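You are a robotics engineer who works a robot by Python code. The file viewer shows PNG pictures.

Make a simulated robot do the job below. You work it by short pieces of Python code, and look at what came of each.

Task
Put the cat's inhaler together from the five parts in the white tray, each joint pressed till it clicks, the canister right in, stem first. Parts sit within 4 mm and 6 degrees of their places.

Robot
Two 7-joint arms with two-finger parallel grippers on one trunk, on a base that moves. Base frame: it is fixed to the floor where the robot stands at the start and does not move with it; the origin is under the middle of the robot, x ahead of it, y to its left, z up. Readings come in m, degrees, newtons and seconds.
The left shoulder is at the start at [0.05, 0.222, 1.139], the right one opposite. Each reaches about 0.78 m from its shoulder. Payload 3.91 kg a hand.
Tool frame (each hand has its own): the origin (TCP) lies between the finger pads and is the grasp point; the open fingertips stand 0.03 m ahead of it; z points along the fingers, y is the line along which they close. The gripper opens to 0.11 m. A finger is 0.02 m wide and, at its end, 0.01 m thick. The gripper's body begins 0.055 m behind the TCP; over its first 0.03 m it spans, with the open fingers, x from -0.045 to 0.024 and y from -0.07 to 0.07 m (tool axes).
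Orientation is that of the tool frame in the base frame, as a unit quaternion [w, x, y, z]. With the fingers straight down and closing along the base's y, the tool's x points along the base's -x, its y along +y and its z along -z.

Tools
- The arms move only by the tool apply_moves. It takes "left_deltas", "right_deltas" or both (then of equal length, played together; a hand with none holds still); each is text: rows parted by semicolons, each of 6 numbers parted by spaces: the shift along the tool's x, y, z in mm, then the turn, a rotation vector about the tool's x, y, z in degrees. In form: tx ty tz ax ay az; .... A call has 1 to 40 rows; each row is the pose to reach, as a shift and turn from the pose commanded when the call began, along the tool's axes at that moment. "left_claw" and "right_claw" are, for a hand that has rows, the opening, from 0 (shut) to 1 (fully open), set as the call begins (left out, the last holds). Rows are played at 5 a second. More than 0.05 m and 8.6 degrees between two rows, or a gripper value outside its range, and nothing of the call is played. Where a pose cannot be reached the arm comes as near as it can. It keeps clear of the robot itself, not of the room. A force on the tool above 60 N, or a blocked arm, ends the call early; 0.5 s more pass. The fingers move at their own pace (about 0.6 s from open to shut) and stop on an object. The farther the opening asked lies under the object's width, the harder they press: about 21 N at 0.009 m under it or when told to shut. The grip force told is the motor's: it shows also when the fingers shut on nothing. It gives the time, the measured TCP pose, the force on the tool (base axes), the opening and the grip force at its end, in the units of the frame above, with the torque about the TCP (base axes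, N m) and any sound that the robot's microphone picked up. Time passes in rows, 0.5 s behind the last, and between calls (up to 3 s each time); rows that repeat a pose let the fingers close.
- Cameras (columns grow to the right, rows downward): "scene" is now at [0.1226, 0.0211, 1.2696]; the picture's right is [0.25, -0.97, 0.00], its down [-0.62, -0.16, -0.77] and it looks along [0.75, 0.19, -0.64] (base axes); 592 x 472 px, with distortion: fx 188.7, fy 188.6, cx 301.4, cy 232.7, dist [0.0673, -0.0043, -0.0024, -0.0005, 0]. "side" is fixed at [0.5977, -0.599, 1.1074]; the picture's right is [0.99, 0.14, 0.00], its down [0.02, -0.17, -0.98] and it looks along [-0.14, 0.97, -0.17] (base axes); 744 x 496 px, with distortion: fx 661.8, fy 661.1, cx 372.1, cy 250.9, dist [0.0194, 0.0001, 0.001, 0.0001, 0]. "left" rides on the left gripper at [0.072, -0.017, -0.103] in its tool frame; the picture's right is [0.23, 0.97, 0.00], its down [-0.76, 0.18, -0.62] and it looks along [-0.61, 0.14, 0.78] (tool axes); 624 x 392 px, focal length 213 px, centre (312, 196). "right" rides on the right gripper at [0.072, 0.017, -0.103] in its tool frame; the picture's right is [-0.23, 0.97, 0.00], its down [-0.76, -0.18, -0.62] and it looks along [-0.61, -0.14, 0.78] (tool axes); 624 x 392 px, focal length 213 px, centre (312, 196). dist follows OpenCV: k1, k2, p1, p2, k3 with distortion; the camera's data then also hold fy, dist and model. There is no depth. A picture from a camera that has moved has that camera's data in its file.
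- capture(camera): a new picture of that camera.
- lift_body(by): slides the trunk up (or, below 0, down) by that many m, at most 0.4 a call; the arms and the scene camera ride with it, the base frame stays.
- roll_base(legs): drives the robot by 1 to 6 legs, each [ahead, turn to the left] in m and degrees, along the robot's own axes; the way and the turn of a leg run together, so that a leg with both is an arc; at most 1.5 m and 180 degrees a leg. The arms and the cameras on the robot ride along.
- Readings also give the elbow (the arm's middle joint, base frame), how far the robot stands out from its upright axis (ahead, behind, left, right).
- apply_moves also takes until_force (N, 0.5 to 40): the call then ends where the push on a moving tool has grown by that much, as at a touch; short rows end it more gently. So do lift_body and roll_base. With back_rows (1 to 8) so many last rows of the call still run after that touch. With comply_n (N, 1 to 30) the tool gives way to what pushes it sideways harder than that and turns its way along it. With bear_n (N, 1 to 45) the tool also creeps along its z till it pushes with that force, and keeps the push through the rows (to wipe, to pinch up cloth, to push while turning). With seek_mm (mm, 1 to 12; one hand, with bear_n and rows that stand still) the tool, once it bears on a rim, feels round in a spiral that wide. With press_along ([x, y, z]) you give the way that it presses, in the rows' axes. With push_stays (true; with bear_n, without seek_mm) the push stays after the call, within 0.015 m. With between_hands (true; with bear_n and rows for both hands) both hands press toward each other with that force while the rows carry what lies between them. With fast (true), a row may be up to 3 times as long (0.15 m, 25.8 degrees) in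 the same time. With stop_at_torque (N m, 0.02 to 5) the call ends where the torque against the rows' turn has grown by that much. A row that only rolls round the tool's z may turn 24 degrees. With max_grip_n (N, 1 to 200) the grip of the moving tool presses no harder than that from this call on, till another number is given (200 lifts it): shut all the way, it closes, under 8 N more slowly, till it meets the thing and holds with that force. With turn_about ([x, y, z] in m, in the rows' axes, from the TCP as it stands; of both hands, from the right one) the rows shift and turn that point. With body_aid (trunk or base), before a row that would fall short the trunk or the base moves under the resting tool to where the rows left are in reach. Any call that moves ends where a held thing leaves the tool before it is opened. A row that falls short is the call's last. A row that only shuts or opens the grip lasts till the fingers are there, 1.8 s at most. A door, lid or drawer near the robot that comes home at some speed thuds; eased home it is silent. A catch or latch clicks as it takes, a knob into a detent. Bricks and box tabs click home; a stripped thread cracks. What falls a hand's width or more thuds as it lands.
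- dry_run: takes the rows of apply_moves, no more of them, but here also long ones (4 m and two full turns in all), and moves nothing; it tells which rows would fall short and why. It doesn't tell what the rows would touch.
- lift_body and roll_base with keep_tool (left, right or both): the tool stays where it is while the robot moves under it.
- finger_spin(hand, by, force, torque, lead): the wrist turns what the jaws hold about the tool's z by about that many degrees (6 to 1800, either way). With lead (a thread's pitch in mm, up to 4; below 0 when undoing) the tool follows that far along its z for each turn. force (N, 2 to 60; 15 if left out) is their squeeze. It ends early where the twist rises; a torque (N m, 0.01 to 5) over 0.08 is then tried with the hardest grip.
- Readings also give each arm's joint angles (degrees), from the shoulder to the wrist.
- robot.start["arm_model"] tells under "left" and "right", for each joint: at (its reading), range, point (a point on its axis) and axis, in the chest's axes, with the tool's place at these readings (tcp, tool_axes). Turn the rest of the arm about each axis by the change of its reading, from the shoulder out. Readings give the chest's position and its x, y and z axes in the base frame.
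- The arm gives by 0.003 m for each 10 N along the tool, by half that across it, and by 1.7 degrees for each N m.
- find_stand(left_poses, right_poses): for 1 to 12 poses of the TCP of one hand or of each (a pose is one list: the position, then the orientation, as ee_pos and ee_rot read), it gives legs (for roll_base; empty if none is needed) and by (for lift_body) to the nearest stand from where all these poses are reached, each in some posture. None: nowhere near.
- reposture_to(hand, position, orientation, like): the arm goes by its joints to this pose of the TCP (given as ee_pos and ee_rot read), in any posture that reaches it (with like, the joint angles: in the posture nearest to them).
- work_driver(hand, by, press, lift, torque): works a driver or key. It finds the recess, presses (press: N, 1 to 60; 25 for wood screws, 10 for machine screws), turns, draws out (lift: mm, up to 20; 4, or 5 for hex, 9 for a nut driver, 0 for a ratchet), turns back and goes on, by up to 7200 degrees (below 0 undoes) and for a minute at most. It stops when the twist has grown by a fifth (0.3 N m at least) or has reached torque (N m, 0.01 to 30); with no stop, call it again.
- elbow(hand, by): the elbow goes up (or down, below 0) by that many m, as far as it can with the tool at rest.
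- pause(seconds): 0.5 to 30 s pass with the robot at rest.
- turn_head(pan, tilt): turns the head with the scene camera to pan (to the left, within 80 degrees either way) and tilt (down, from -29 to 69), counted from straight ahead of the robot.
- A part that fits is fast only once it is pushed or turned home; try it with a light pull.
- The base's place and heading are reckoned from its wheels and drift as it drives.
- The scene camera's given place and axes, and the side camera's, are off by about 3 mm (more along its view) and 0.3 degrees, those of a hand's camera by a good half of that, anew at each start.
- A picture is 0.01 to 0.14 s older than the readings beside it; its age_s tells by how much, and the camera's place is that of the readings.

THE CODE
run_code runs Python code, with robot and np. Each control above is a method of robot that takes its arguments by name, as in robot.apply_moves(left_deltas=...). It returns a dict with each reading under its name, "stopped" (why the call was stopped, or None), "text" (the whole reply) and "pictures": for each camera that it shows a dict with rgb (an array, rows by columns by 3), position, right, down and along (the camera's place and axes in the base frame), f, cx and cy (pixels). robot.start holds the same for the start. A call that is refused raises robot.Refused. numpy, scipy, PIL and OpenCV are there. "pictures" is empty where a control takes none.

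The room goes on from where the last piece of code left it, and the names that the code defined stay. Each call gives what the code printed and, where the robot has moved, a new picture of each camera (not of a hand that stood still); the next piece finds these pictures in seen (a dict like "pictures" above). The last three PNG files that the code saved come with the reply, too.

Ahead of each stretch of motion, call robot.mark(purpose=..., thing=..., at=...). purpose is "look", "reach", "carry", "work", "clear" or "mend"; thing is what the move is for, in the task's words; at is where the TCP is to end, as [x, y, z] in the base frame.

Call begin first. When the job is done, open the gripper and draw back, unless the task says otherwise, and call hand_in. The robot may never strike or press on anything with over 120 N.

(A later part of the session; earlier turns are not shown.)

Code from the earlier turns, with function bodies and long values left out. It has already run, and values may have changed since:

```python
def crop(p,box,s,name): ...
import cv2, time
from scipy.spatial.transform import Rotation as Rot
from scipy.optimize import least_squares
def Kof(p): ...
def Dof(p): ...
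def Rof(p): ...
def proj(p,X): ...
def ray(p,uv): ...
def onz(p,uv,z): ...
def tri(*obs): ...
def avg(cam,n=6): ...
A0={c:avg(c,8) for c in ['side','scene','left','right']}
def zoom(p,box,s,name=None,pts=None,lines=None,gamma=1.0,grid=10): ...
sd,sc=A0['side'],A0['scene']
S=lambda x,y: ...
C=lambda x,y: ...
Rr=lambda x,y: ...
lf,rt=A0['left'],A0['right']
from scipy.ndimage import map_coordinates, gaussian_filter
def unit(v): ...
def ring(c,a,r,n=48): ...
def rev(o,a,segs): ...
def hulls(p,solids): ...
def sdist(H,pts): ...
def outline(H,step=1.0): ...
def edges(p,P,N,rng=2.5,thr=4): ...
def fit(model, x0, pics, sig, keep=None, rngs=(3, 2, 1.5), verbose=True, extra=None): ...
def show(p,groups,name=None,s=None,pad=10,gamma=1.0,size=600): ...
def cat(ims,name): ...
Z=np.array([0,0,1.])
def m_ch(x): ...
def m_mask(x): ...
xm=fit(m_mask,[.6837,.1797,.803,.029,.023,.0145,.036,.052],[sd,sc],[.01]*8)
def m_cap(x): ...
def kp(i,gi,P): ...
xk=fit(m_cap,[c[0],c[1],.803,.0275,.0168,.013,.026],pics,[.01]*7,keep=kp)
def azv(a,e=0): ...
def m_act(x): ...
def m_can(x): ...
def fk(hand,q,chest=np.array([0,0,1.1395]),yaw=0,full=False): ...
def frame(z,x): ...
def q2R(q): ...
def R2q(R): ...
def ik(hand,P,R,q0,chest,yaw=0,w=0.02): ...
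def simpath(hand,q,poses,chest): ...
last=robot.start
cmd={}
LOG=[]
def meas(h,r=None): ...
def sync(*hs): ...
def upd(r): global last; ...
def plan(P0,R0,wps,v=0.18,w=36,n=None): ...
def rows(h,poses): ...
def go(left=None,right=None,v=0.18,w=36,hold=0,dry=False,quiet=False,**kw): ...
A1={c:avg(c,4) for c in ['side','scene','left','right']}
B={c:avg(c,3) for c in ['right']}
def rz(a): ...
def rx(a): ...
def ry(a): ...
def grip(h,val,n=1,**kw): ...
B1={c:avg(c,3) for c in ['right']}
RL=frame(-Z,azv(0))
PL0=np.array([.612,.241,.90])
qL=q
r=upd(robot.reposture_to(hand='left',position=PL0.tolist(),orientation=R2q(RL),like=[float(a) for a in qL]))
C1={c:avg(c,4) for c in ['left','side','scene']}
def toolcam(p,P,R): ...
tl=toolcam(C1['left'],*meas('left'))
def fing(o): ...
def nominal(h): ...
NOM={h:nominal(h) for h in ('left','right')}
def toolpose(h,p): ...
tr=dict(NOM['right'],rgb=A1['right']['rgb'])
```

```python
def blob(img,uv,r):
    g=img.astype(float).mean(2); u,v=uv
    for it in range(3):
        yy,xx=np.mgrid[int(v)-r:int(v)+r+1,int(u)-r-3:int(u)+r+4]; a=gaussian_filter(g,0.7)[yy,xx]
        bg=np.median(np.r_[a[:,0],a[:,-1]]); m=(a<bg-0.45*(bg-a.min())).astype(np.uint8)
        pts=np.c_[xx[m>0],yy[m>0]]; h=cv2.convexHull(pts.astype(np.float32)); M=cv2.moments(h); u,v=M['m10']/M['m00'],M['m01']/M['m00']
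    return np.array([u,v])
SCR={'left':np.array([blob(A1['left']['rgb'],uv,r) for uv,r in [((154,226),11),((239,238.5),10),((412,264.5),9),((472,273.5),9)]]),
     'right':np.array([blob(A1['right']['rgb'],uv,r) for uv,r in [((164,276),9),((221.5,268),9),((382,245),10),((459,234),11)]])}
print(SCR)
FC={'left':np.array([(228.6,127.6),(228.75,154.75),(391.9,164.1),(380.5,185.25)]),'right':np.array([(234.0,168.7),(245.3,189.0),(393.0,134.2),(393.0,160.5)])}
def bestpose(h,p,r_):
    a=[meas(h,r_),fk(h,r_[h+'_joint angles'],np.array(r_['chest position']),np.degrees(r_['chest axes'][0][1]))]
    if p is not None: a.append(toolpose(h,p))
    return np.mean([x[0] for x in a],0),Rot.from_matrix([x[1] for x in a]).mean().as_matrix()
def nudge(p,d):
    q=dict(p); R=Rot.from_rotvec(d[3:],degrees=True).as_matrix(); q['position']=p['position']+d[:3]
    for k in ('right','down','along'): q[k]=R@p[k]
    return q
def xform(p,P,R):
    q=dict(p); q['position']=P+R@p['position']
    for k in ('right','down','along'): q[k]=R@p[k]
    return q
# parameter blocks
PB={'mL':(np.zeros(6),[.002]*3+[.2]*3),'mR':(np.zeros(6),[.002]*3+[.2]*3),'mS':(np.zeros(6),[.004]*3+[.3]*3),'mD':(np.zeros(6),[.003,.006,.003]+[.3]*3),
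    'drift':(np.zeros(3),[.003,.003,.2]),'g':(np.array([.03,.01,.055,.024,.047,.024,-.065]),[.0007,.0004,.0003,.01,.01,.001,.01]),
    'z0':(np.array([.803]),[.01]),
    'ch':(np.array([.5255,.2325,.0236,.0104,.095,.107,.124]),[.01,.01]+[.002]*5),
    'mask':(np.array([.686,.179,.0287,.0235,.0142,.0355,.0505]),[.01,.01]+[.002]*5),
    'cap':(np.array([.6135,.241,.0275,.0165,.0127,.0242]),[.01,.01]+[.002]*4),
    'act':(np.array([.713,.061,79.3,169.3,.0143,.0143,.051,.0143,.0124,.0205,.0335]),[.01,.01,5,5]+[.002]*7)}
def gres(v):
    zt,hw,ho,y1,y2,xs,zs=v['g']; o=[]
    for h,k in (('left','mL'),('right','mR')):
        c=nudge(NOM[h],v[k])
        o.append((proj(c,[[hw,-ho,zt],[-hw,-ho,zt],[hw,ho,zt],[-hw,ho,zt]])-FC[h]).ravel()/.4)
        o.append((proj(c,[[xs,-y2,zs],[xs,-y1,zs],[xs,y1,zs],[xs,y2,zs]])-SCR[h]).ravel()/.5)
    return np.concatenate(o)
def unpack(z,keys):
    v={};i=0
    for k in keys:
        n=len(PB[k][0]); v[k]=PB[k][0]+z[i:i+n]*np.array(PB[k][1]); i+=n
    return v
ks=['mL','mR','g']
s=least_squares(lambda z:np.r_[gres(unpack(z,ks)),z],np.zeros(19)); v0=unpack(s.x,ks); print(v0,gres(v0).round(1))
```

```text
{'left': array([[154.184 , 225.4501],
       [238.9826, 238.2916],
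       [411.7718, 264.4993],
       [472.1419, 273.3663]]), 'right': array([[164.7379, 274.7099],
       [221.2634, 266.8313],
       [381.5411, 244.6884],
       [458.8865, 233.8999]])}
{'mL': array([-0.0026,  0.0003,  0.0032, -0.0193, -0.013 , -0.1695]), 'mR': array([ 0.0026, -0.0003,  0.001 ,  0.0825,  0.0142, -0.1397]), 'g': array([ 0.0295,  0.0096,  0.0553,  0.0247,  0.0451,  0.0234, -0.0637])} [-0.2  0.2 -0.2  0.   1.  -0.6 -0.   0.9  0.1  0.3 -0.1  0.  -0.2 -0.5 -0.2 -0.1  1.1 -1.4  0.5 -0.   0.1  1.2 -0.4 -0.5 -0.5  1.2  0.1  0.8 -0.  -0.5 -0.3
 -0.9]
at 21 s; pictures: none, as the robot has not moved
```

```python
PB['mL']=(np.zeros(6),[.003]*3+[.2]*3); PB['mR']=(np.zeros(6),[.003]*3+[.2]*3)
IM=[('D',sd,None,True),('S',sc,None,True),('S',A1['scene'],None,False),
    ('L',lf,bestpose('left',lf,robot.start),True),('L',A1['left'],bestpose('left',A1['left'],LOG[0]),False),('L',C1['left'],bestpose('left',C1['left'],last),False),
    ('R',rt,bestpose('right',rt,robot.start),True),('R',A1['right'],bestpose('right',A1['right'],LOG[0]),False),('R',B['right'],bestpose('right',B['right'],LOG[1]),False),('R',B1['right'],bestpose('right',B1['right'],LOG[3]),False)]
for i,m in enumerate(IM):
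    if m[0] in 'LR': PB['n%d'%i]=(np.zeros(6),[.0004]*3+[.05]*3)
def camv(i,v):
    k,p,T,pre=IM[i]
    if k in 'LR': c=xform(nudge(NOM['left' if k=='L' else 'right'],v['m'+k]+v['n%d'%i]),*T); c['rgb']=p['rgb']
    else: c=nudge(p,v['m'+k])
    if pre: c=xform(c,np.r_[v['drift'][:2],0],rz(v['drift'][2]))
    return c
def partv(n,v):
    x=v[n]; z0=v['z0'][0]
    if n=='act': return m_act(np.r_[x[:2],z0+x[4],x[2:]])[0]
    return {'ch':m_ch,'mask':m_mask,'cap':m_cap}[n](np.r_[x[:2],z0,x[2:]])[0]
al=lambda P:np.ones(len(P),bool)
PAIRS=[(0,'ch',al),(0,'mask',al),(0,'cap',al),(0,'act',al),(1,'ch',al),(1,'mask',al),(1,'act',al),(2,'ch',al),(2,'mask',al),(2,'act',al),(2,'cap',lambda P:P[:,0]>254),
 (3,'ch',al),(4,'ch',al),(4,'mask',al),(4,'act',al),(4,'cap',lambda P:(P[:,1]>160)|(P[:,0]<311)),
 (5,'cap',al),(5,'mask',al),(5,'act',al),(6,'ch',al),(7,'ch',al),(7,'cap',al),(8,'ch',al),(8,'mask',al),(8,'cap',lambda P:P[:,0]<370),(9,'mask',al),(9,'cap',lambda P:(P[:,0]>393)&(P[:,1]<207))]
keys=list(PB); sl={};i=0
for k in keys: sl[k]=slice(i,i+len(PB[k][0])); i+=len(PB[k][0])
z=np.zeros(i)
for k in v0: z[sl[k]]=(v0[k]-PB[k][0])/np.array(PB[k][1])
t=time.time()
for rng in (4,2.5,1.5):
    v=unpack(z,keys); E=[]
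    for i,n,kf in PAIRS:
        c=camv(i,v); P,N=outline(hulls(c,partv(n,v)),1.5); k=kf(P); E.append((i,n,edges(c,P[k],N[k],rng if IM[i][0] in 'LR' else min(rng,2.5))))
    def res(z):
        v=unpack(z,keys); cams=[camv(i,v) for i in range(len(IM))]; pm={n:partv(n,v) for n in ('ch','mask','cap','act')}
        r=np.concatenate([sdist(hulls(cams[i],pm[n]),e) for i,n,e in E]); r=np.sign(r)*np.sqrt(np.log1p((r/.4)**2))*.4/0.8
        return np.r_[r,gres(v),z]
    s=least_squares(res,z,max_nfev=8); z=s.x; print(rng,s.cost,time.time()-t)
V=unpack(z,keys)
for k in keys: print(k,V[k])
print([(i,n,round(float(np.median(sdist(hulls(camv(i,V),partv(n,V)),e))),2),round(float(np.median(abs(sdist(hulls(camv(i,V),partv(n,V)),e)))),2)) for i,n,e in E])
show(camv(5,V),[partv(n,V) for n in ('cap','mask','act')],'a.png',size=1600,gamma=.6)
```

```text
4 265.16104894815913 8.711155652999878
2.5 223.58472085611103 17.429986238479614
1.5 172.8483600523191 26.374569416046143
mL [-0.0026  0.0003  0.0027 -0.0394  0.0936 -0.1587]
mR [ 0.0029 -0.0003  0.0006 -0.0028 -0.0701 -0.1158]
mS [-0.0004  0.0014  0.     -0.114  -0.1725  0.0812]
mD [-0.0001  0.0102  0.0027 -0.2369 -0.1018 -0.1033]
drift [ 0.0006  0.0005 -0.0275]
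g [ 0.0295  0.0096  0.0554  0.0248  0.0453  0.0234 -0.064 ]
z0 [0.805]
ch [0.5266 0.2345 0.0239 0.0104 0.0932 0.1061 0.1214]
mask [0.6851 0.1804 0.0289 0.0233 0.0144 0.0353 0.0493]
cap [0.614  0.2427 0.0275 0.0164 0.0121 0.0239]
act [  0.7123   0.0663  79.0791 167.7812   0.0144   0.0152   0.0495   0.0146   0.0128   0.0194   0.0329]
n3 [ 0.     -0.0001  0.      0.0087  0.0082  0.0058]
n4 [ 0.0001 -0.0001 -0.      0.0267 -0.0052  0.0005]
n5 [ 0.0001 -0.0001  0.0003 -0.0377  0.0339  0.0052]
n6 [-0.0001  0.0001 -0.0001 -0.018  -0.0217  0.0016]
n7 [ 0.0002  0.0001 -0.0002 -0.0216  0.0058 -0.0122]
n8 [-0.0002  0.0001  0.0002 -0.0004 -0.0085  0.0349]
n9 [ 0.0001  0.0001 -0.0002 -0.0074 -0.0087 -0.0157]
[(0, 'ch', 0.12, 0.24), (0, 'mask', 0.02, 0.14), (0, 'cap', -0.0, 0.12), (0, 'act', -0.12, 0.37), (1, 'ch', -0.01, 0.15), (1, 'mask', -0.03, 0.13), (1, 'act', 0.0, 0.14), (2, 'ch', -0.05, 0.14), (2, 'mask', 0.03, 0.14), (2, 'act', 0.01, 0.26), (2, 'cap', -0.04, 0.09), (3, 'ch', -0.23, 0.32), (4, 'ch', -0.27, 0.44), (4, 'mask', -0.01, 0.19), (4, 'act', 0.0, 0.37), (4, 'cap', -0.01, 0.13), (5, 'cap', 0.13, 0.23), (5, 'mask', 0.12, 0.22), (5, 'act', 0.04, 0.13), (6, 'ch', -0.04, 0.31), (7, 'ch', -0.02, 0.22), (7, 'cap', -0.41, 0.41), (8, 'ch', -0.02, 0.24), (8, 'mask', -0.15, 0.15), (8, 'cap', -0.12, 0.12), (9, 'mask', -0.11, 0.13), (9, 'cap', -0.11, 0.13)]
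at 21 s; pictures: a.png
```

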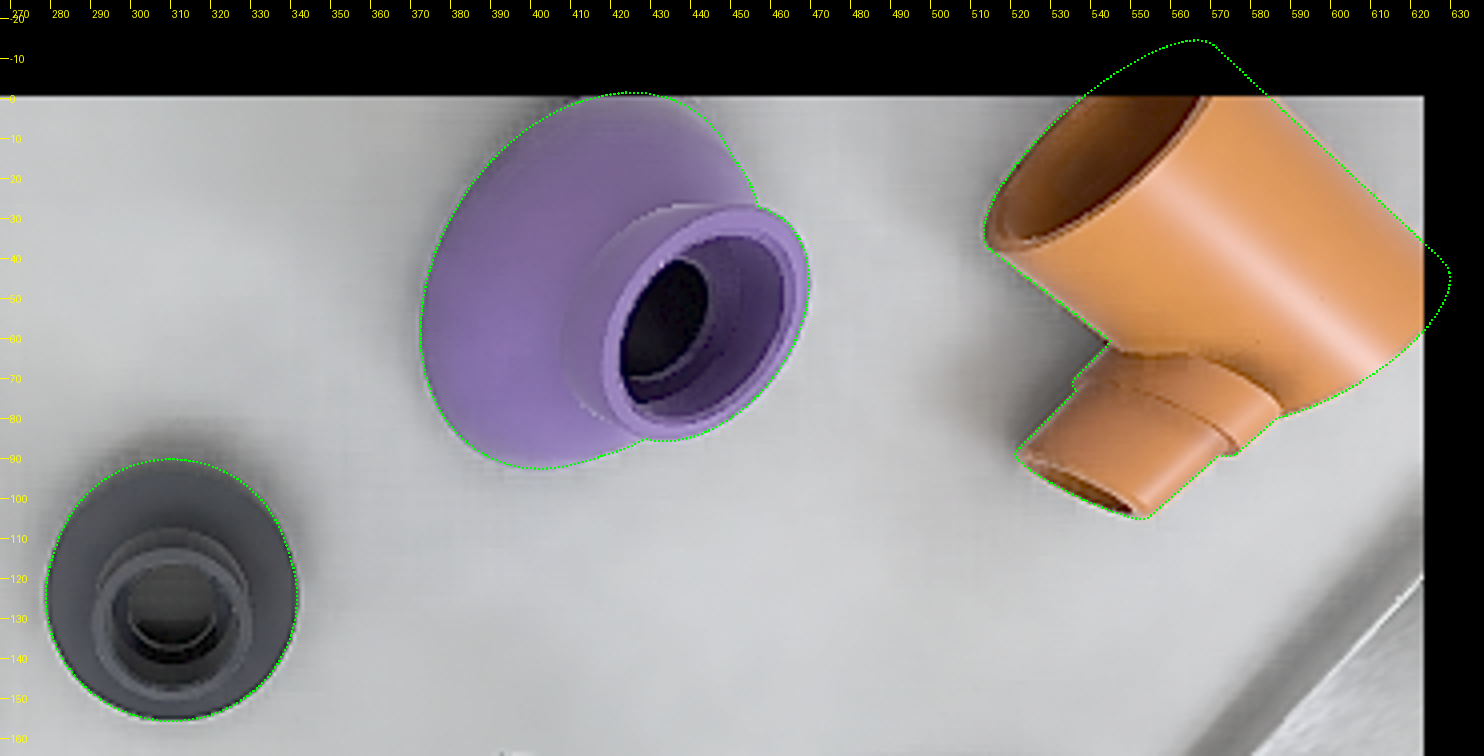

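```python
TC={'left':nudge(NOM['left'],V['mL']),'right':nudge(NOM['right'],V['mR'])}
Z0=V['z0'][0]
def look(n=4,cams=('left','right','side','scene')):
    o={}
    for c in cams:
        p=avg(c,n)
        if c in TC:
            T=bestpose(c,p,last); o[c]=dict(xform(TC[c],*T),rgb=p['rgb']); o['T'+c]=T; o['t'+c]=dict(TC[c],rgb=p['rgb'])
        elif c=='scene': o[c]=nudge(p,V['mS'])
        else: o[c]=xform(nudge(p,V['mD']),np.r_[V['drift'][:2],0],rz(V['drift'][2]))
    return o
def now(h): return bestpose(h,None,last)
Pc=np.array([.614,.2427,.8483]); err=IM[5][2][0]-cmd['left'][0]; print(err)
r=go(left=[(Pc-err,RL)],v=.06,left_claw=0.42,quiet=True)
print(now('left')[0],last['left_contact_force'],last['left_opening'])
if not r['stopped'] and np.linalg.norm(now('left')[0]-Pc)<.002:
    grip('left',0.0)
D1=look()
show(D1['left'],[partv('cap',V)],'a.png',size=800,gamma=.5,pad=25)
```

```text
[0.0003 0.0003 0.0002]
left meas-aim mm [ 0.9 -1.1  0.3] deg [-0.11  0.11 -0.23] stopped None
[0.6141 0.2419 0.8487] [0.2, -0.3, 0.7] 0.0464
time_s: 23.7
left_ee_pos: [0.6148, 0.2412, 0.8481]
left_ee_rot: [0.0, 1.0, -0.003, -0.001]
left_contact_force: [-0.7, -1.3, 0.2]
left_mean force: [0.03, 0.34, 0.0]
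left_moment: [-0.03, 0.01, -0.04]
left_opening: 0.0329
left_finger_force: 21.0
left_joint angles: [70.2, 49.7, -82.1, 96.8, -103.3, 84.3, 46.5]
left_elbow: [0.4037, 0.4374, 1.0727]
right_ee_pos: [0.5872, 0.0894, 0.9431]
right_ee_rot: [0.62, -0.347, 0.615, 0.343]
right_contact_force: [0.3, -0.8, -0.7]
right_mean force: [-0.17, 0.03, -0.22]
right_moment: [0.01, -0.01, -0.01]
right_opening: 0.0468
right_finger_force: 21.5
right_joint angles: [5.3, -0.4, -29.5, 109.2, -125.0, 35.9, 133.1]
right_elbow: [0.2518, -0.2087, 0.8422]
left joints allow a turn about the tool's z of: [220.0, -130.0]
trunk travel left (down, up): [-0.381, 0.101]
robot x, y, heading: [0.1564, 0.0037, -0.2]
stands out: [0.557, 0.293, 0.502, 0.293]
chest position: [0.1583, 0.0006, 1.1394]
chest axes: [[1.0, 0.0009, 0.0], [-0.0009, 1.0, 0.0], [0.0, 0.0, 1.0]]
head pan, tilt: [14.3, 39.6]
at 24 s; pictures: scene, left, side, a.png
```

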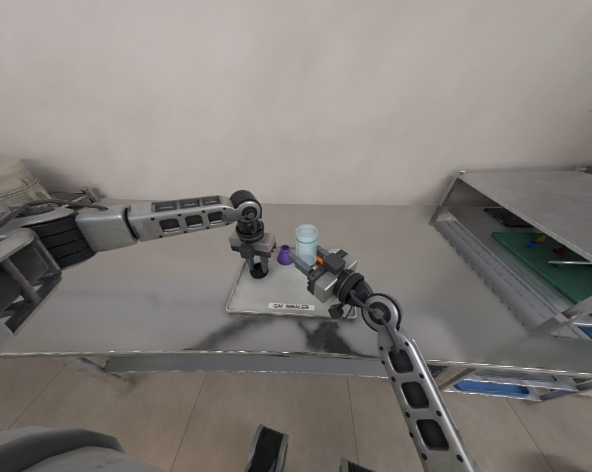

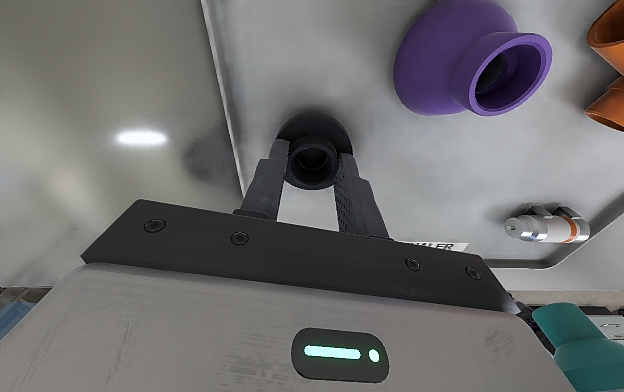

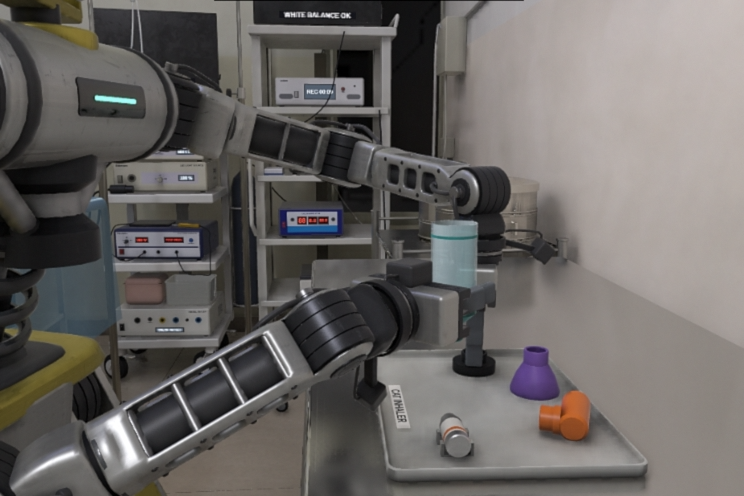

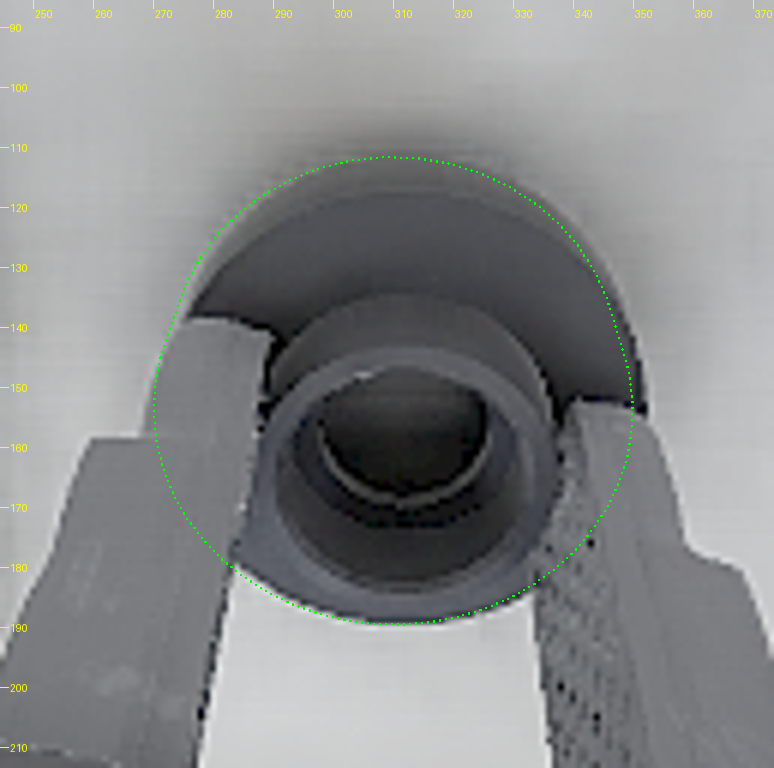

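```python
chd=V['ch'][2:].copy(); capd=V['cap'][2:].copy(); mkd=V['mask'][2:].copy()
def tilt(a,b,base): return unit(np.array(base,float)+[np.radians(a),np.radians(b),0])
def S_ch(o,a):
    r,rs,h1,h2,h3=chd
    return rev(o,a,[[(0,r-.0007),(.011,r-.0007)],[(.011,r),(h1,r),(h2,rs)],[(h2,rs),(h3,rs)]])
def S_cap(o,a):
    r0,r1,h1,h2=capd; return rev(o,a,[[(0,r0),(h1,r0)],[(h1,r1),(h2,r1)]])
def S_mask(o,a):
    r0,r1,r2,h2,h3=mkd; return rev(o,a,[[(0,r0),(.003,r0),(h2*.55,r1),(h2,r2)],[(h2,r2),(h3,r2)]])
f_ch=lambda x:[S_ch(x[:3],tilt(x[3],x[4],-Z))]
PR,RR=D1['Tright']; print(PR)
pics=[D1['side'],D1['scene'],D1['right'],camv(5,V)]
def kp(i,g,P):
    if i==0: return (P[:,1]<258)|((P[:,0]>470)&(P[:,1]<283))
    if i==1: return P[:,1]<248
    if i==2: return P[:,1]<150
    return P[:,0]>482
xh=fit(f_ch,[*(PR+[0,0,.073]),0,0],pics,[.01]*3+[2,2],keep=kp)
cat([show(p,f_ch(xh),size=600) for p in pics[:3]],'a.png')
zoom(D1['side'],(425,215,485,250),20,'b.png',grid=5)
```

```text
[0.5875 0.0884 0.9438]
fit [ 0.5874  0.0923  1.0173  0.0633 -1.9243] [(0, 0, 135, 0.38), (1, 0, 58, 0.24), (2, 0, 120, 0.5), (3, 0, 156, 0.43)]
at 24 s; pictures: a.png, b.png
```

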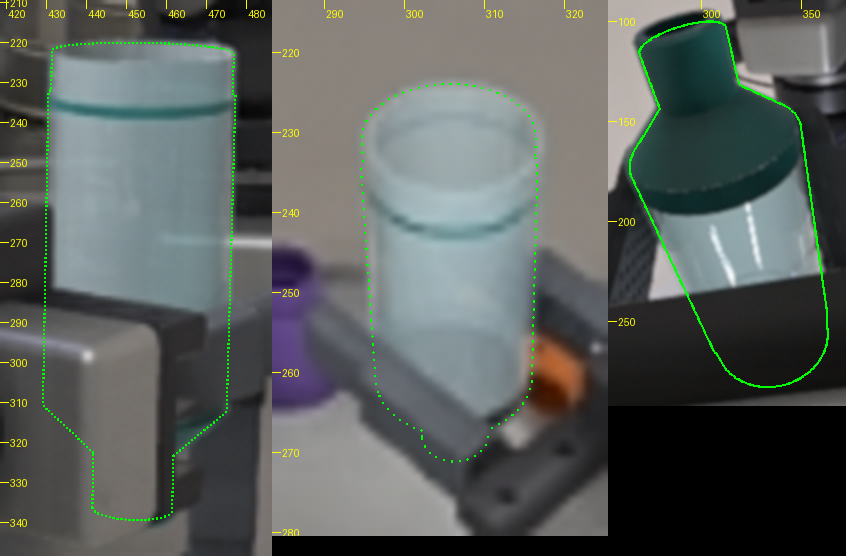

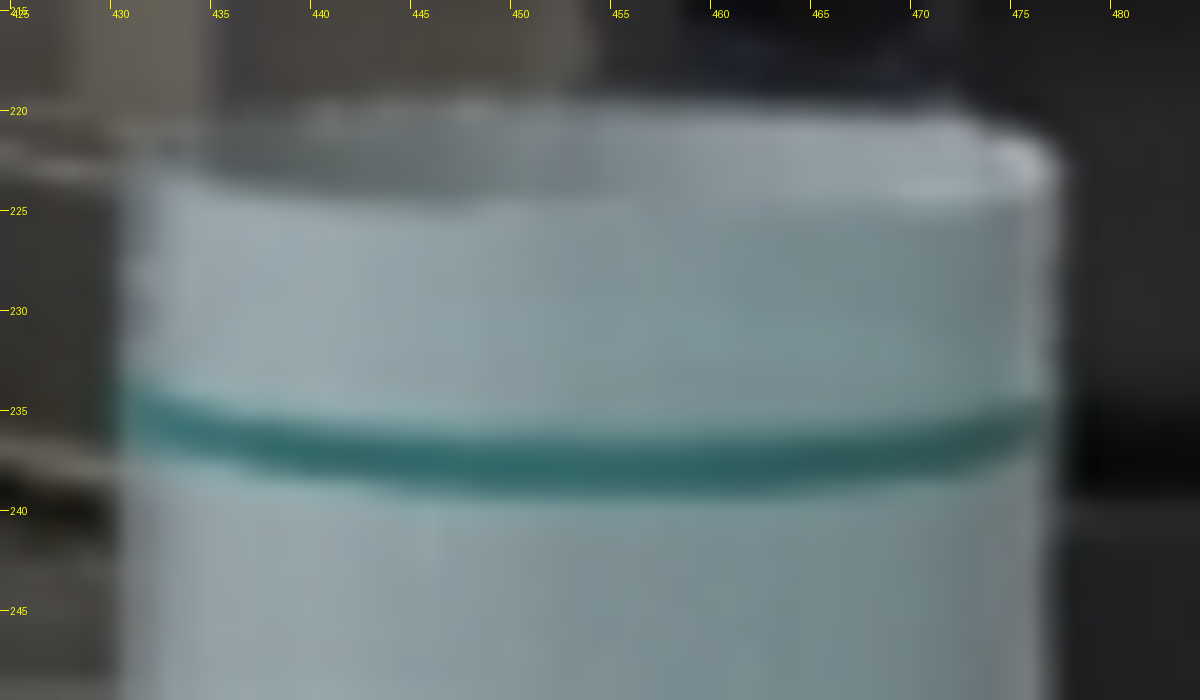

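```python
def G_ch(o,a,d=None):
    r,rb,rs,hb,h1,h2,h3,rn=chd2 if d is None else d
    head=[[(hb,rb),(h1,rb),(h2,rn)],[(h2,rs),(h3-.001,rs),(h3,rs-.0008)]]
    return [rev(o,a,[[(0,r-.0008),(.001,r),(hb,r)]]+head),rev(o,a,head)]
chd2=np.array([.0236,.024,.0104,.087,.094,.107,.123,.0112])
ps=[camv(i,V) for i in (0,2,3,4,6,7,8)]
x=fit(lambda x:G_ch([x[0],x[1],Z0],Z,x[2:]),np.r_[V['ch'][:2],chd2],ps,[.005]*10,rngs=(2,1.5,1.2)); chd2=x[2:]
cat([show(ps[i],G_ch([x[0],x[1],Z0],Z),size=800) for i in (0,6,5)],'a.png')
f_ch=lambda x:G_ch(x[:3],tilt(x[3],x[4],-Z))
pics=[D1['side'],D1['scene'],dict(D1['right'],rgb=B1['right']['rgb']),camv(5,V),D1['left']]
def kp(i,g,P):
    if i==0: return ((P[:,1]<258)|((P[:,0]>470)&(P[:,1]<283)))&(g==0)
    if i==1: return (P[:,1]<248)&(g==0)
    if i==2: return (P[:,1]<250)&(g==1)
    if i==3: return P[:,0]>482
    return (P[:,0]>535)&(P[:,1]<345)&(g==1)
xh=fit(f_ch,[*(PR+[0,0,.073]),0,0],pics,[.01]*3+[2,2],keep=kp,rngs=(4,3,2,1.5))
cat([show(p,f_ch(xh),size=600) for p in pics[:3]]+[show(pics[3],f_ch(xh)[1:],size=600)],'b.png')
```

```text
fit [0.5265 0.2343 0.0239 0.0237 0.0104 0.0864 0.0937 0.1061 0.1232 0.0104] [(0, 0, 233, 0.21), (0, 1, 122, 0.19), (1, 0, 95, 0.22), (1, 1, 67, 0.18), (2, 0, 96, 0.37), (2, 1, 67, 0.3), (3, 0, 109, 0.49), (3, 1, 85, 0.2), (4, 0, 144, 0.33), (4, 1, 120, 0.2), (5, 0, 240, 0.22), (5, 1, 179, 0.18), (6, 0, 278, 0.21), (6, 1, 191, 0.19)]
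fit [ 0.5874  0.0914  1.015  -0.1118 -2.0923] [(0, 0, 101, 0.23), (1, 0, 56, 0.86), (2, 1, 241, 0.23), (3, 0, 181, 0.48), (3, 1, 192, 0.34), (4, 1, 113, 0.66)]
at 24 s; pictures: a.png, b.png
```

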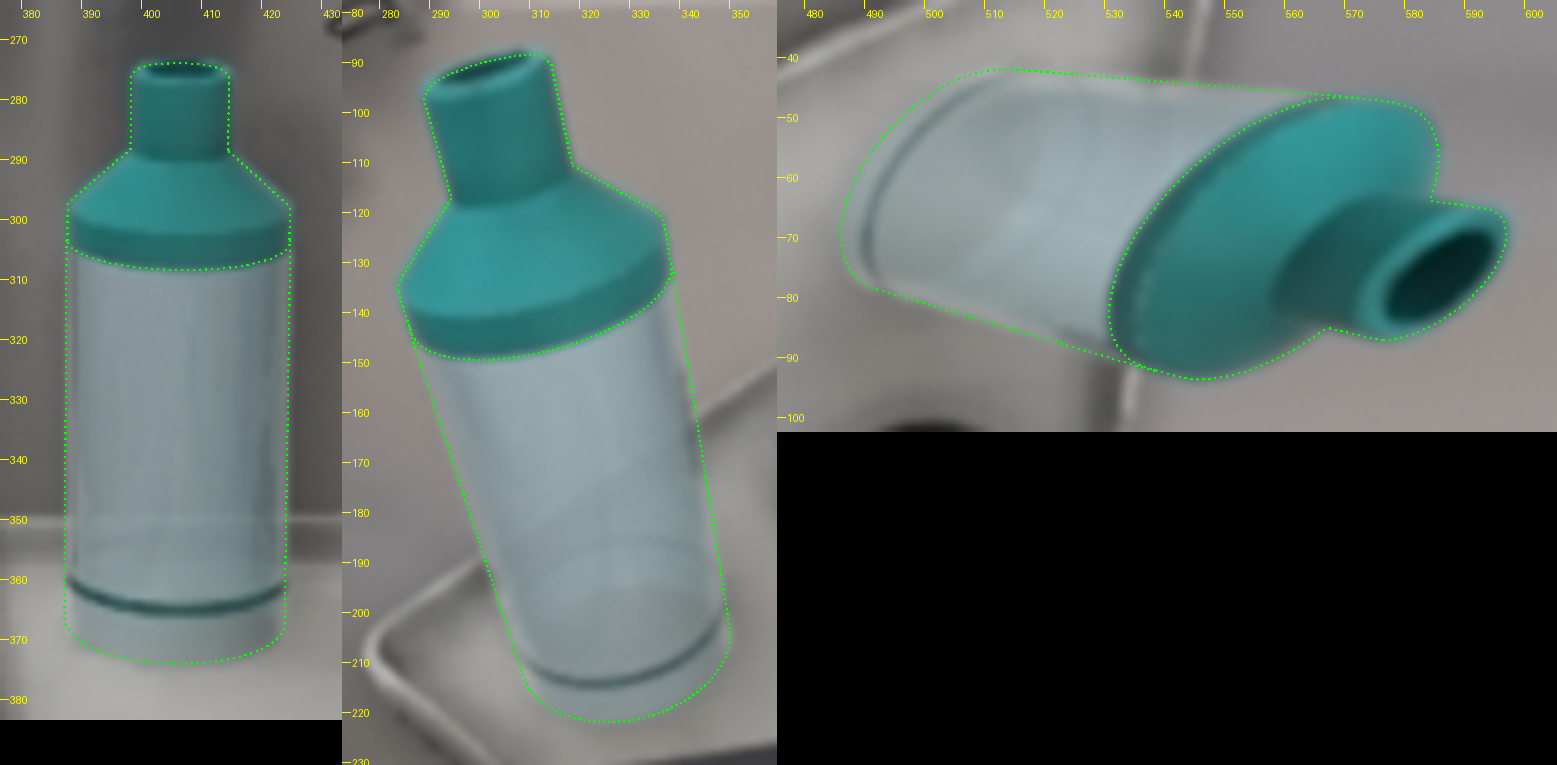

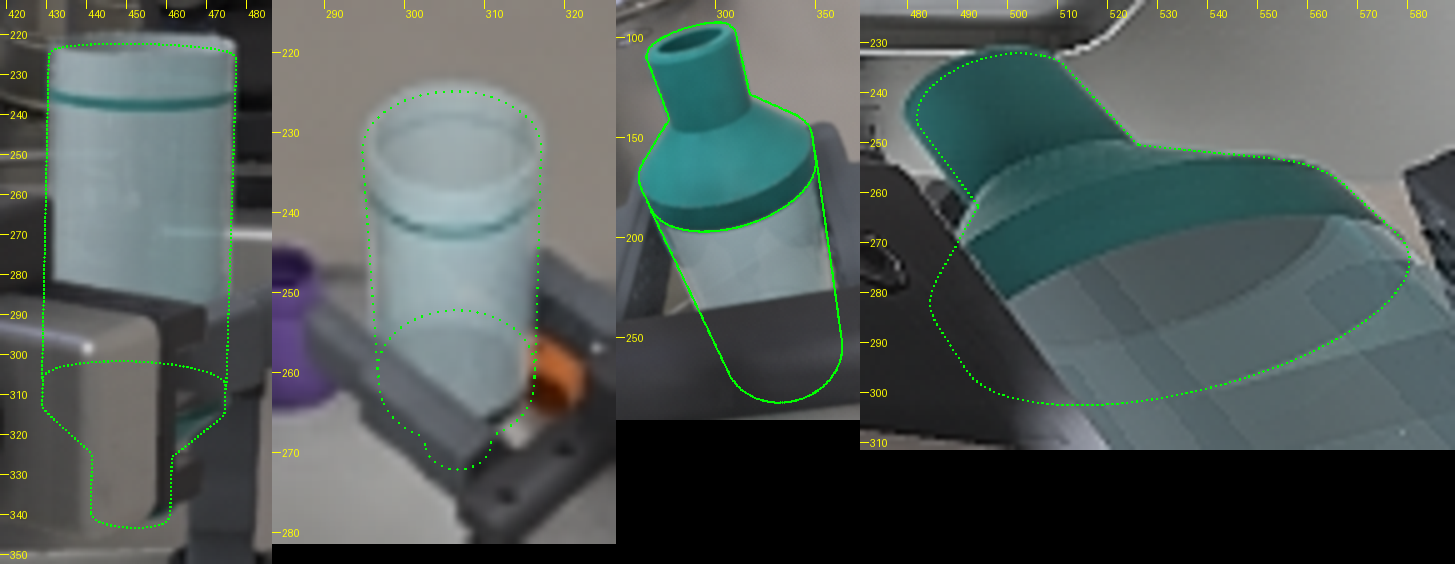

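```python
robot.mark(purpose='carry',thing='black end cap onto the chamber',at=[.5875,.091,1.052])
wp=[([.612,.235,.99],RL),([.598,.155,1.09],RL),([.5875,.091,1.082],RL)]
go(left=wp,dry=True)
r=go(left=wp,v=.16)
D2=look()
f_cap=lambda x:[S_cap(x[:3],tilt(x[3],x[4],Z))]
xk2=np.r_[D2['Tleft'][0]-[0,0,.0435],0,0]; xh2=xh+[0,0,.0025,0,0]
cat([show(D2[c],f_ch(xh2)[:1]+f_cap(xk2),size=800) for c in ('side','scene')],'a.png')
show(D2['left'],f_ch(xh2)[:1]+f_cap(xk2),'b.png',size=900,gamma=.7)
```

```text
13 rows: every row is in reach
time_s: 27.0
left_ee_pos: [0.5867, 0.0905, 1.0823]
left_ee_rot: [0.001, 1.0, -0.002, -0.002]
left_contact_force: [-0.6, -0.4, -0.6]
left_moment: [0.0, 0.03, 0.01]
left_opening: 0.0329
left_finger_force: 20.8
left_joint angles: [106.8, 28.4, -86.6, 95.2, -73.8, 99.7, 68.4]
left_elbow: [0.4681, 0.3464, 1.2203]
right_ee_pos: [0.587, 0.0894, 0.9428]
right_ee_rot: [0.62, -0.346, 0.615, 0.343]
right_contact_force: [-0.2, -0.4, -0.2]
right_moment: [-0.02, -0.01, 0.01]
right_opening: 0.0468
right_finger_force: 21.3
right_joint angles: [5.3, -0.4, -29.6, 109.2, -125.0, 35.9, 133.2]
right_elbow: [0.2518, -0.2087, 0.8422]
left joints allow a turn about the tool's z of: [240.0, -130.0]
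trunk travel left (down, up): [-0.381, 0.101]
robot x, y, heading: [0.1564, 0.0037, -0.1]
stands out: [0.531, 0.293, 0.406, 0.293]
chest position: [0.158, 0.0008, 1.1388]
chest axes: [[1.0, 0.0009, 0.0], [-0.0009, 1.0, 0.0], [0.0, 0.0, 1.0]]
head pan, tilt: [14.3, 39.5]
left meas-aim mm [-0.8 -0.5  0.3] deg [-0.11  0.23 -0.23] stopped None
at 27 s; pictures: scene, left, side, a.png, b.png
```

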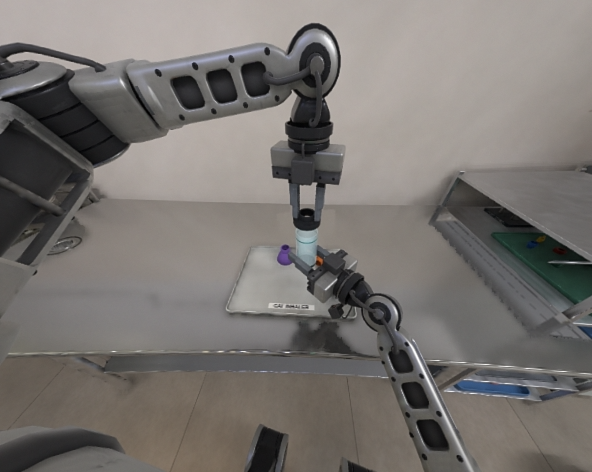

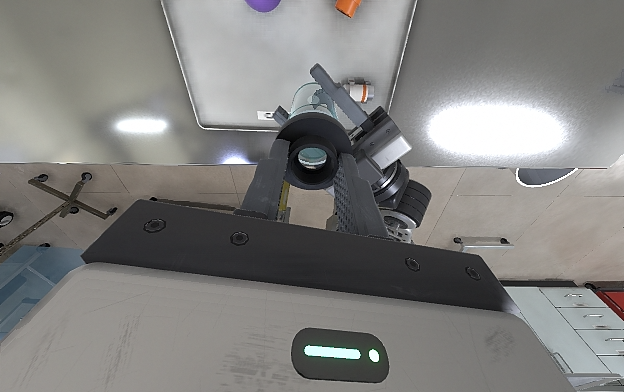

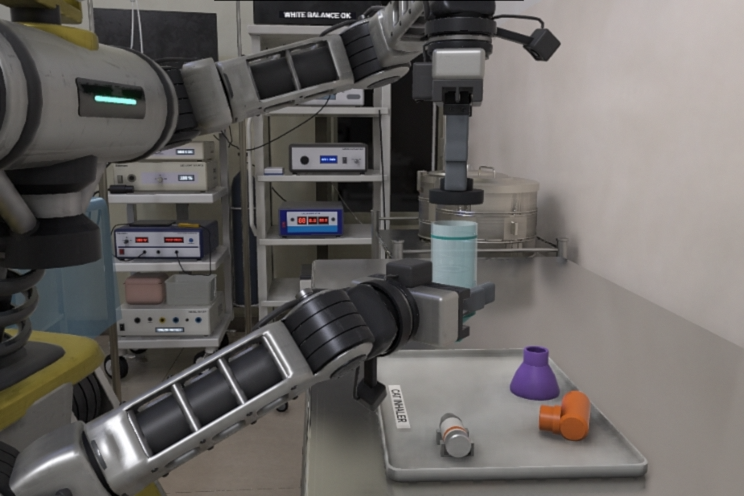

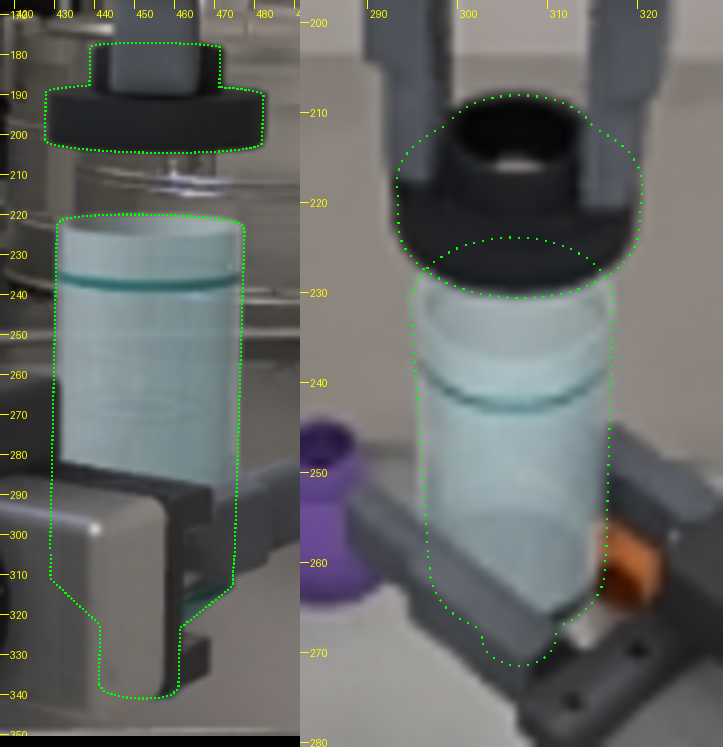

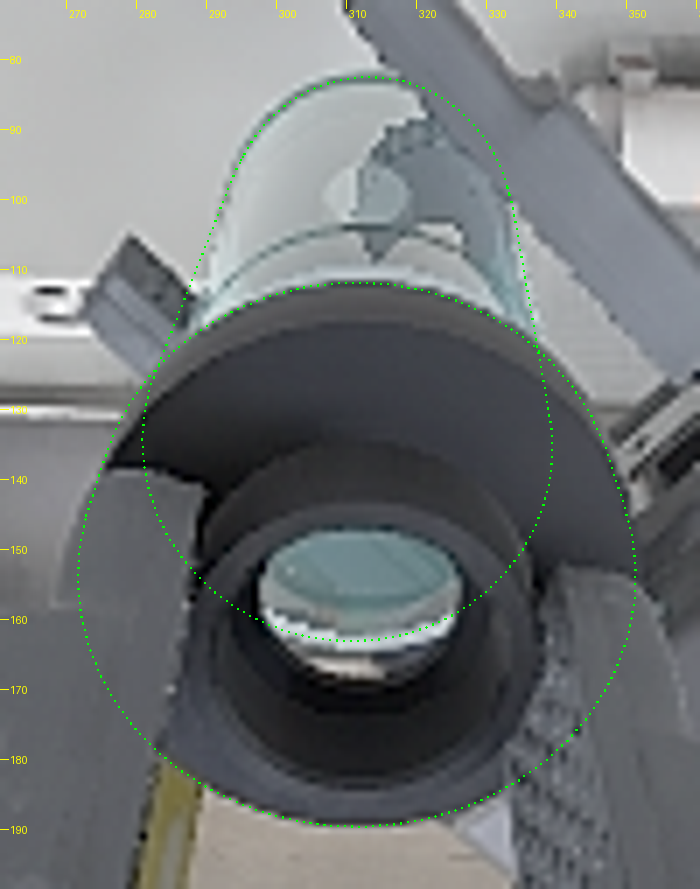

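```python
pics=[D2['side'],D2['scene'],D2['left']]
def kp(i,g,P):
    if i==0: return ((P[:,1]<258)|((P[:,0]>470)&(P[:,1]<283)))
    if i==1: return (P[:,1]<248)&(P[:,1]>230)
    return ((P[:,1]<108)&(P[:,0]<316))|((P[:,1]>103)&(P[:,1]<118)&(P[:,0]>325))
xh2=fit(lambda x:f_ch(x)[:1],xh2,pics,[.01]*3+[2,2],keep=kp,rngs=(2,1.5))
def kp2(i,g,P):
    if i==0: return (P[:,0]<442)|(P[:,0]>468)|(P[:,1]>195)
    if i==1: return (P[:,1]>221)|(abs(P[:,0]-306.5)<6)
    return (P[:,1]<135)|((P[:,0]>340)&(P[:,1]<150))|((P[:,1]>178)&(abs(P[:,0]-309)<21))
xk2=fit(f_cap,xk2,pics,[.01]*3+[1,1],keep=kp2,rngs=(2,1.5))
def ridge(p,pts3,keep,rng=2.5,sign=1):
    q=proj(p,pts3); d=np.gradient(q,axis=0); d/=np.linalg.norm(d,axis=1)[:,None]; N=np.c_[d[:,1],-d[:,0]]; k=keep(q); q,N=q[k],N[k]
    t=np.arange(-rng,rng+.01,.1); Xx=q[:,None]+N[:,None]*t[None,:,None]
    g=gaussian_filter(p['rgb'][...,0].astype(float),.5); v=sign*map_coordinates(g,[Xx[...,1],Xx[...,0]],order=3); j=v.argmin(1); ok=(j>0)&(j<len(t)-1)
    return (q+N*t[j][:,None])[ok]
c0=xh2[:3]+tilt(xh2[3],xh2[4],-Z)*.013; R3=ring(c0,Z,.0238,120)
Es=[ridge(D2['side'],R3,lambda q:(q[:,1]>235.5)),ridge(D2['scene'],R3,lambda q:q[:,1]>238,1.5),ridge(D2['left'],R3,lambda q:(q[:,1]<112)&((q[:,0]<310)|(q[:,0]>317)&(q[:,0]<325)))]
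s=least_squares(lambda x:np.concatenate([sdist(hulls(p,[ring(x[:3]/1000,Z,x[3]/1000)]),e) for p,e in zip(pics,Es)]),np.r_[c0*1000,23.8],loss='soft_l1',f_scale=.3)
print('ring',s.x,np.abs(s.fun).mean(),[len(e) for e in Es],'model',c0,'TCP',D2['Tleft'][0],D2['Tright'][0])
```

```text
fit [ 0.5872  0.0917  1.0178  0.2042 -2.0858] [(0, 0, 142, 0.14), (1, 0, 32, 0.4), (2, 0, 52, 0.55)]
fit [ 0.588   0.0899  1.0391  0.5027 -0.4656] [(0, 0, 127, 0.23), (1, 0, 50, 0.35), (2, 0, 140, 0.16)]
ring [ 586.2499   89.6848 1005.0482   24.2297] 0.19478293183536607 [49, 43, 18] model [0.5872 0.0912 1.0048] TCP [0.5875 0.0902 1.0823] [0.5871 0.0887 0.9433]
at 27 s; pictures: none, as the robot has not moved
```

```python
def rel(h,d,R=None): return (cmd[h][0]+np.array(d,float), cmd[h][1] if R is None else R@cmd[h][1])
def brief(r=None):
    r=r or LOG[-1]
    skip=('ee_rot','elbow','trunk','robot x','stands','chest','head pan','allow a turn','joint angles')
    print('\n'.join(l for l in r['text'].split('\n') if not any(s in l for s in skip)))
robot.mark(purpose='work',thing='press the end cap onto the chamber',at=[.5865,.0905,1.05])
r=go(left=[rel('left',[-.001,.0005,-.012]),rel('left',[-.001,.0005,-.031])],v=.014,until_force=6,quiet=True); brief()
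D3=look(2); print(D3['Tleft'][0],D3['Tright'][0])
zoom(D3['side'],(410,175,500,275),9,'a.png')
```

```text
left meas-aim mm [-0.1 -0.8  0.5] deg [-0.11  0.   -0.34] stopped None
time_s: 30.2
left_ee_pos: [0.5864, 0.0907, 1.0515]
left_contact_force: [-0.2, -0.8, 3.6]
left_moment: [-0.02, -0.02, 0.0]
left_opening: 0.0329
left_finger_force: 20.6
right_ee_pos: [0.587, 0.0884, 0.9424]
right_contact_force: [-0.2, -0.1, -3.4]
right_moment: [0.04, 0.06, -0.04]
right_opening: 0.0468
right_finger_force: 20.9
[0.5865 0.0906 1.051 ] [0.5869 0.0891 0.9422]
at 30 s; pictures: scene, right, left, side, a.png
```

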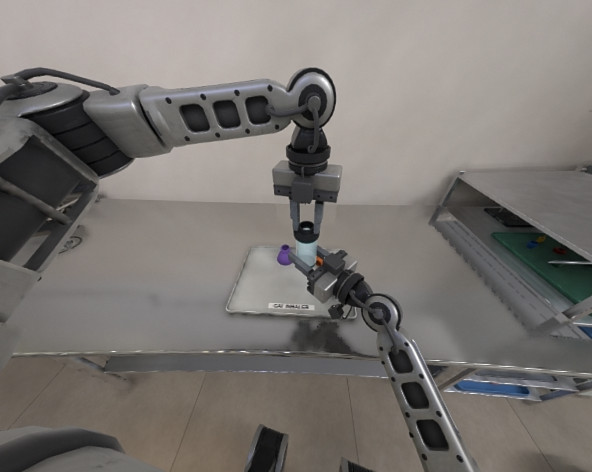

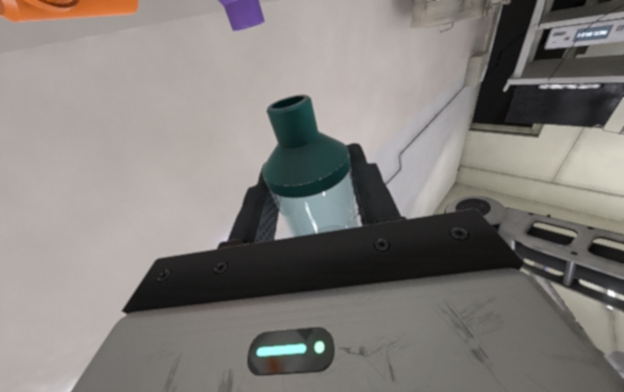

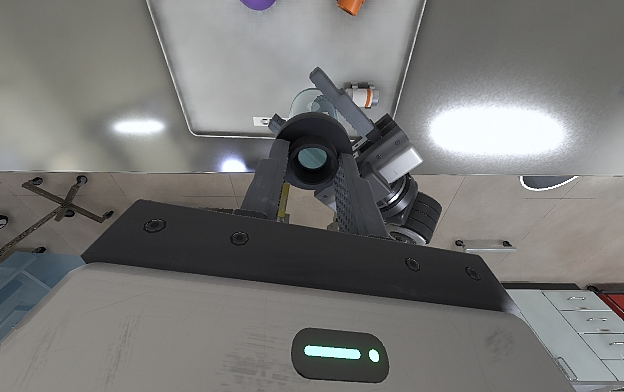

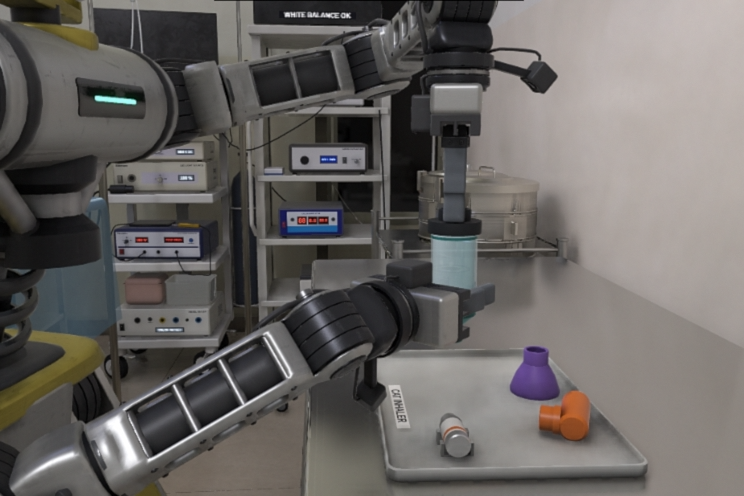

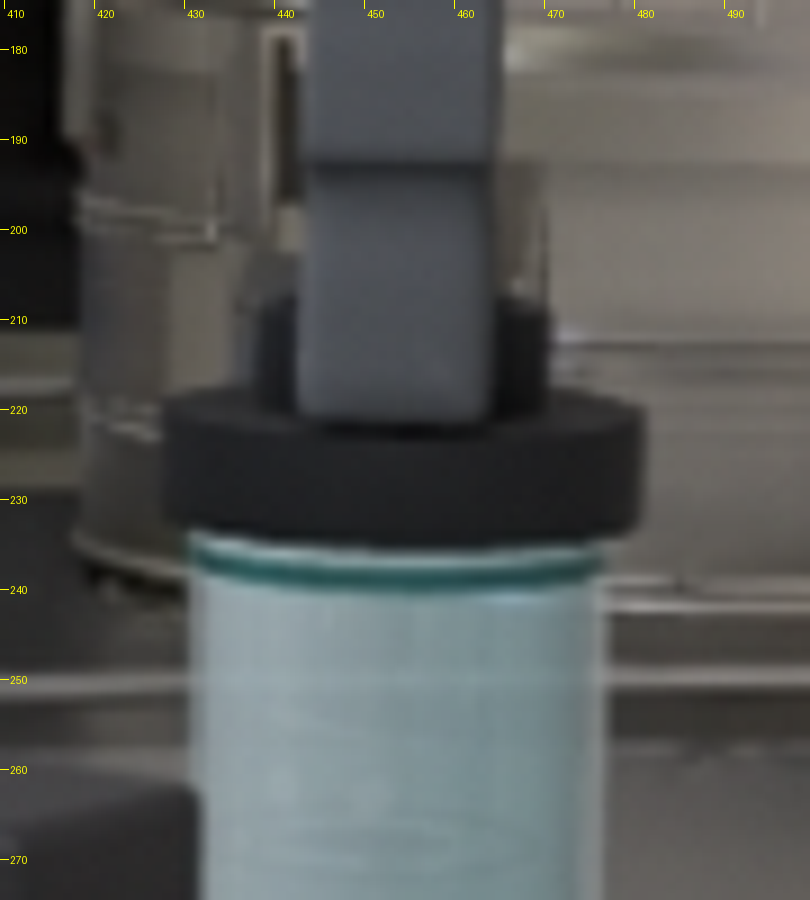

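```python
r=go(left=[rel('left',[0,0,-.007])],v=.007,until_force=18,quiet=True); brief()
D3=look(2); print(D3['Tleft'][0],D3['Tright'][0])
zoom(D3['side'],(410,175,500,275),9,'a.png')
```

```text
left meas-aim mm [ 0.7 -0.1  6. ] deg [-0.23  0.   -0.34] stopped None
time_s: 32.0
left_ee_pos: [0.5872, 0.0914, 1.05]
left_contact_force: [-1.0, 0.0, 10.8]
left_moment: [-0.03, 0.03, 0.01]
left_opening: 0.0329
left_finger_force: 20.4
right_ee_pos: [0.5873, 0.0895, 0.9407]
right_contact_force: [0.8, 0.8, -10.8]
right_moment: [-0.09, 0.05, 0.01]
right_opening: 0.0468
right_finger_force: 21.1
[0.5871 0.0912 1.0497] [0.587  0.0891 0.941 ]
at 32 s; pictures: scene, right, side, a.png
```

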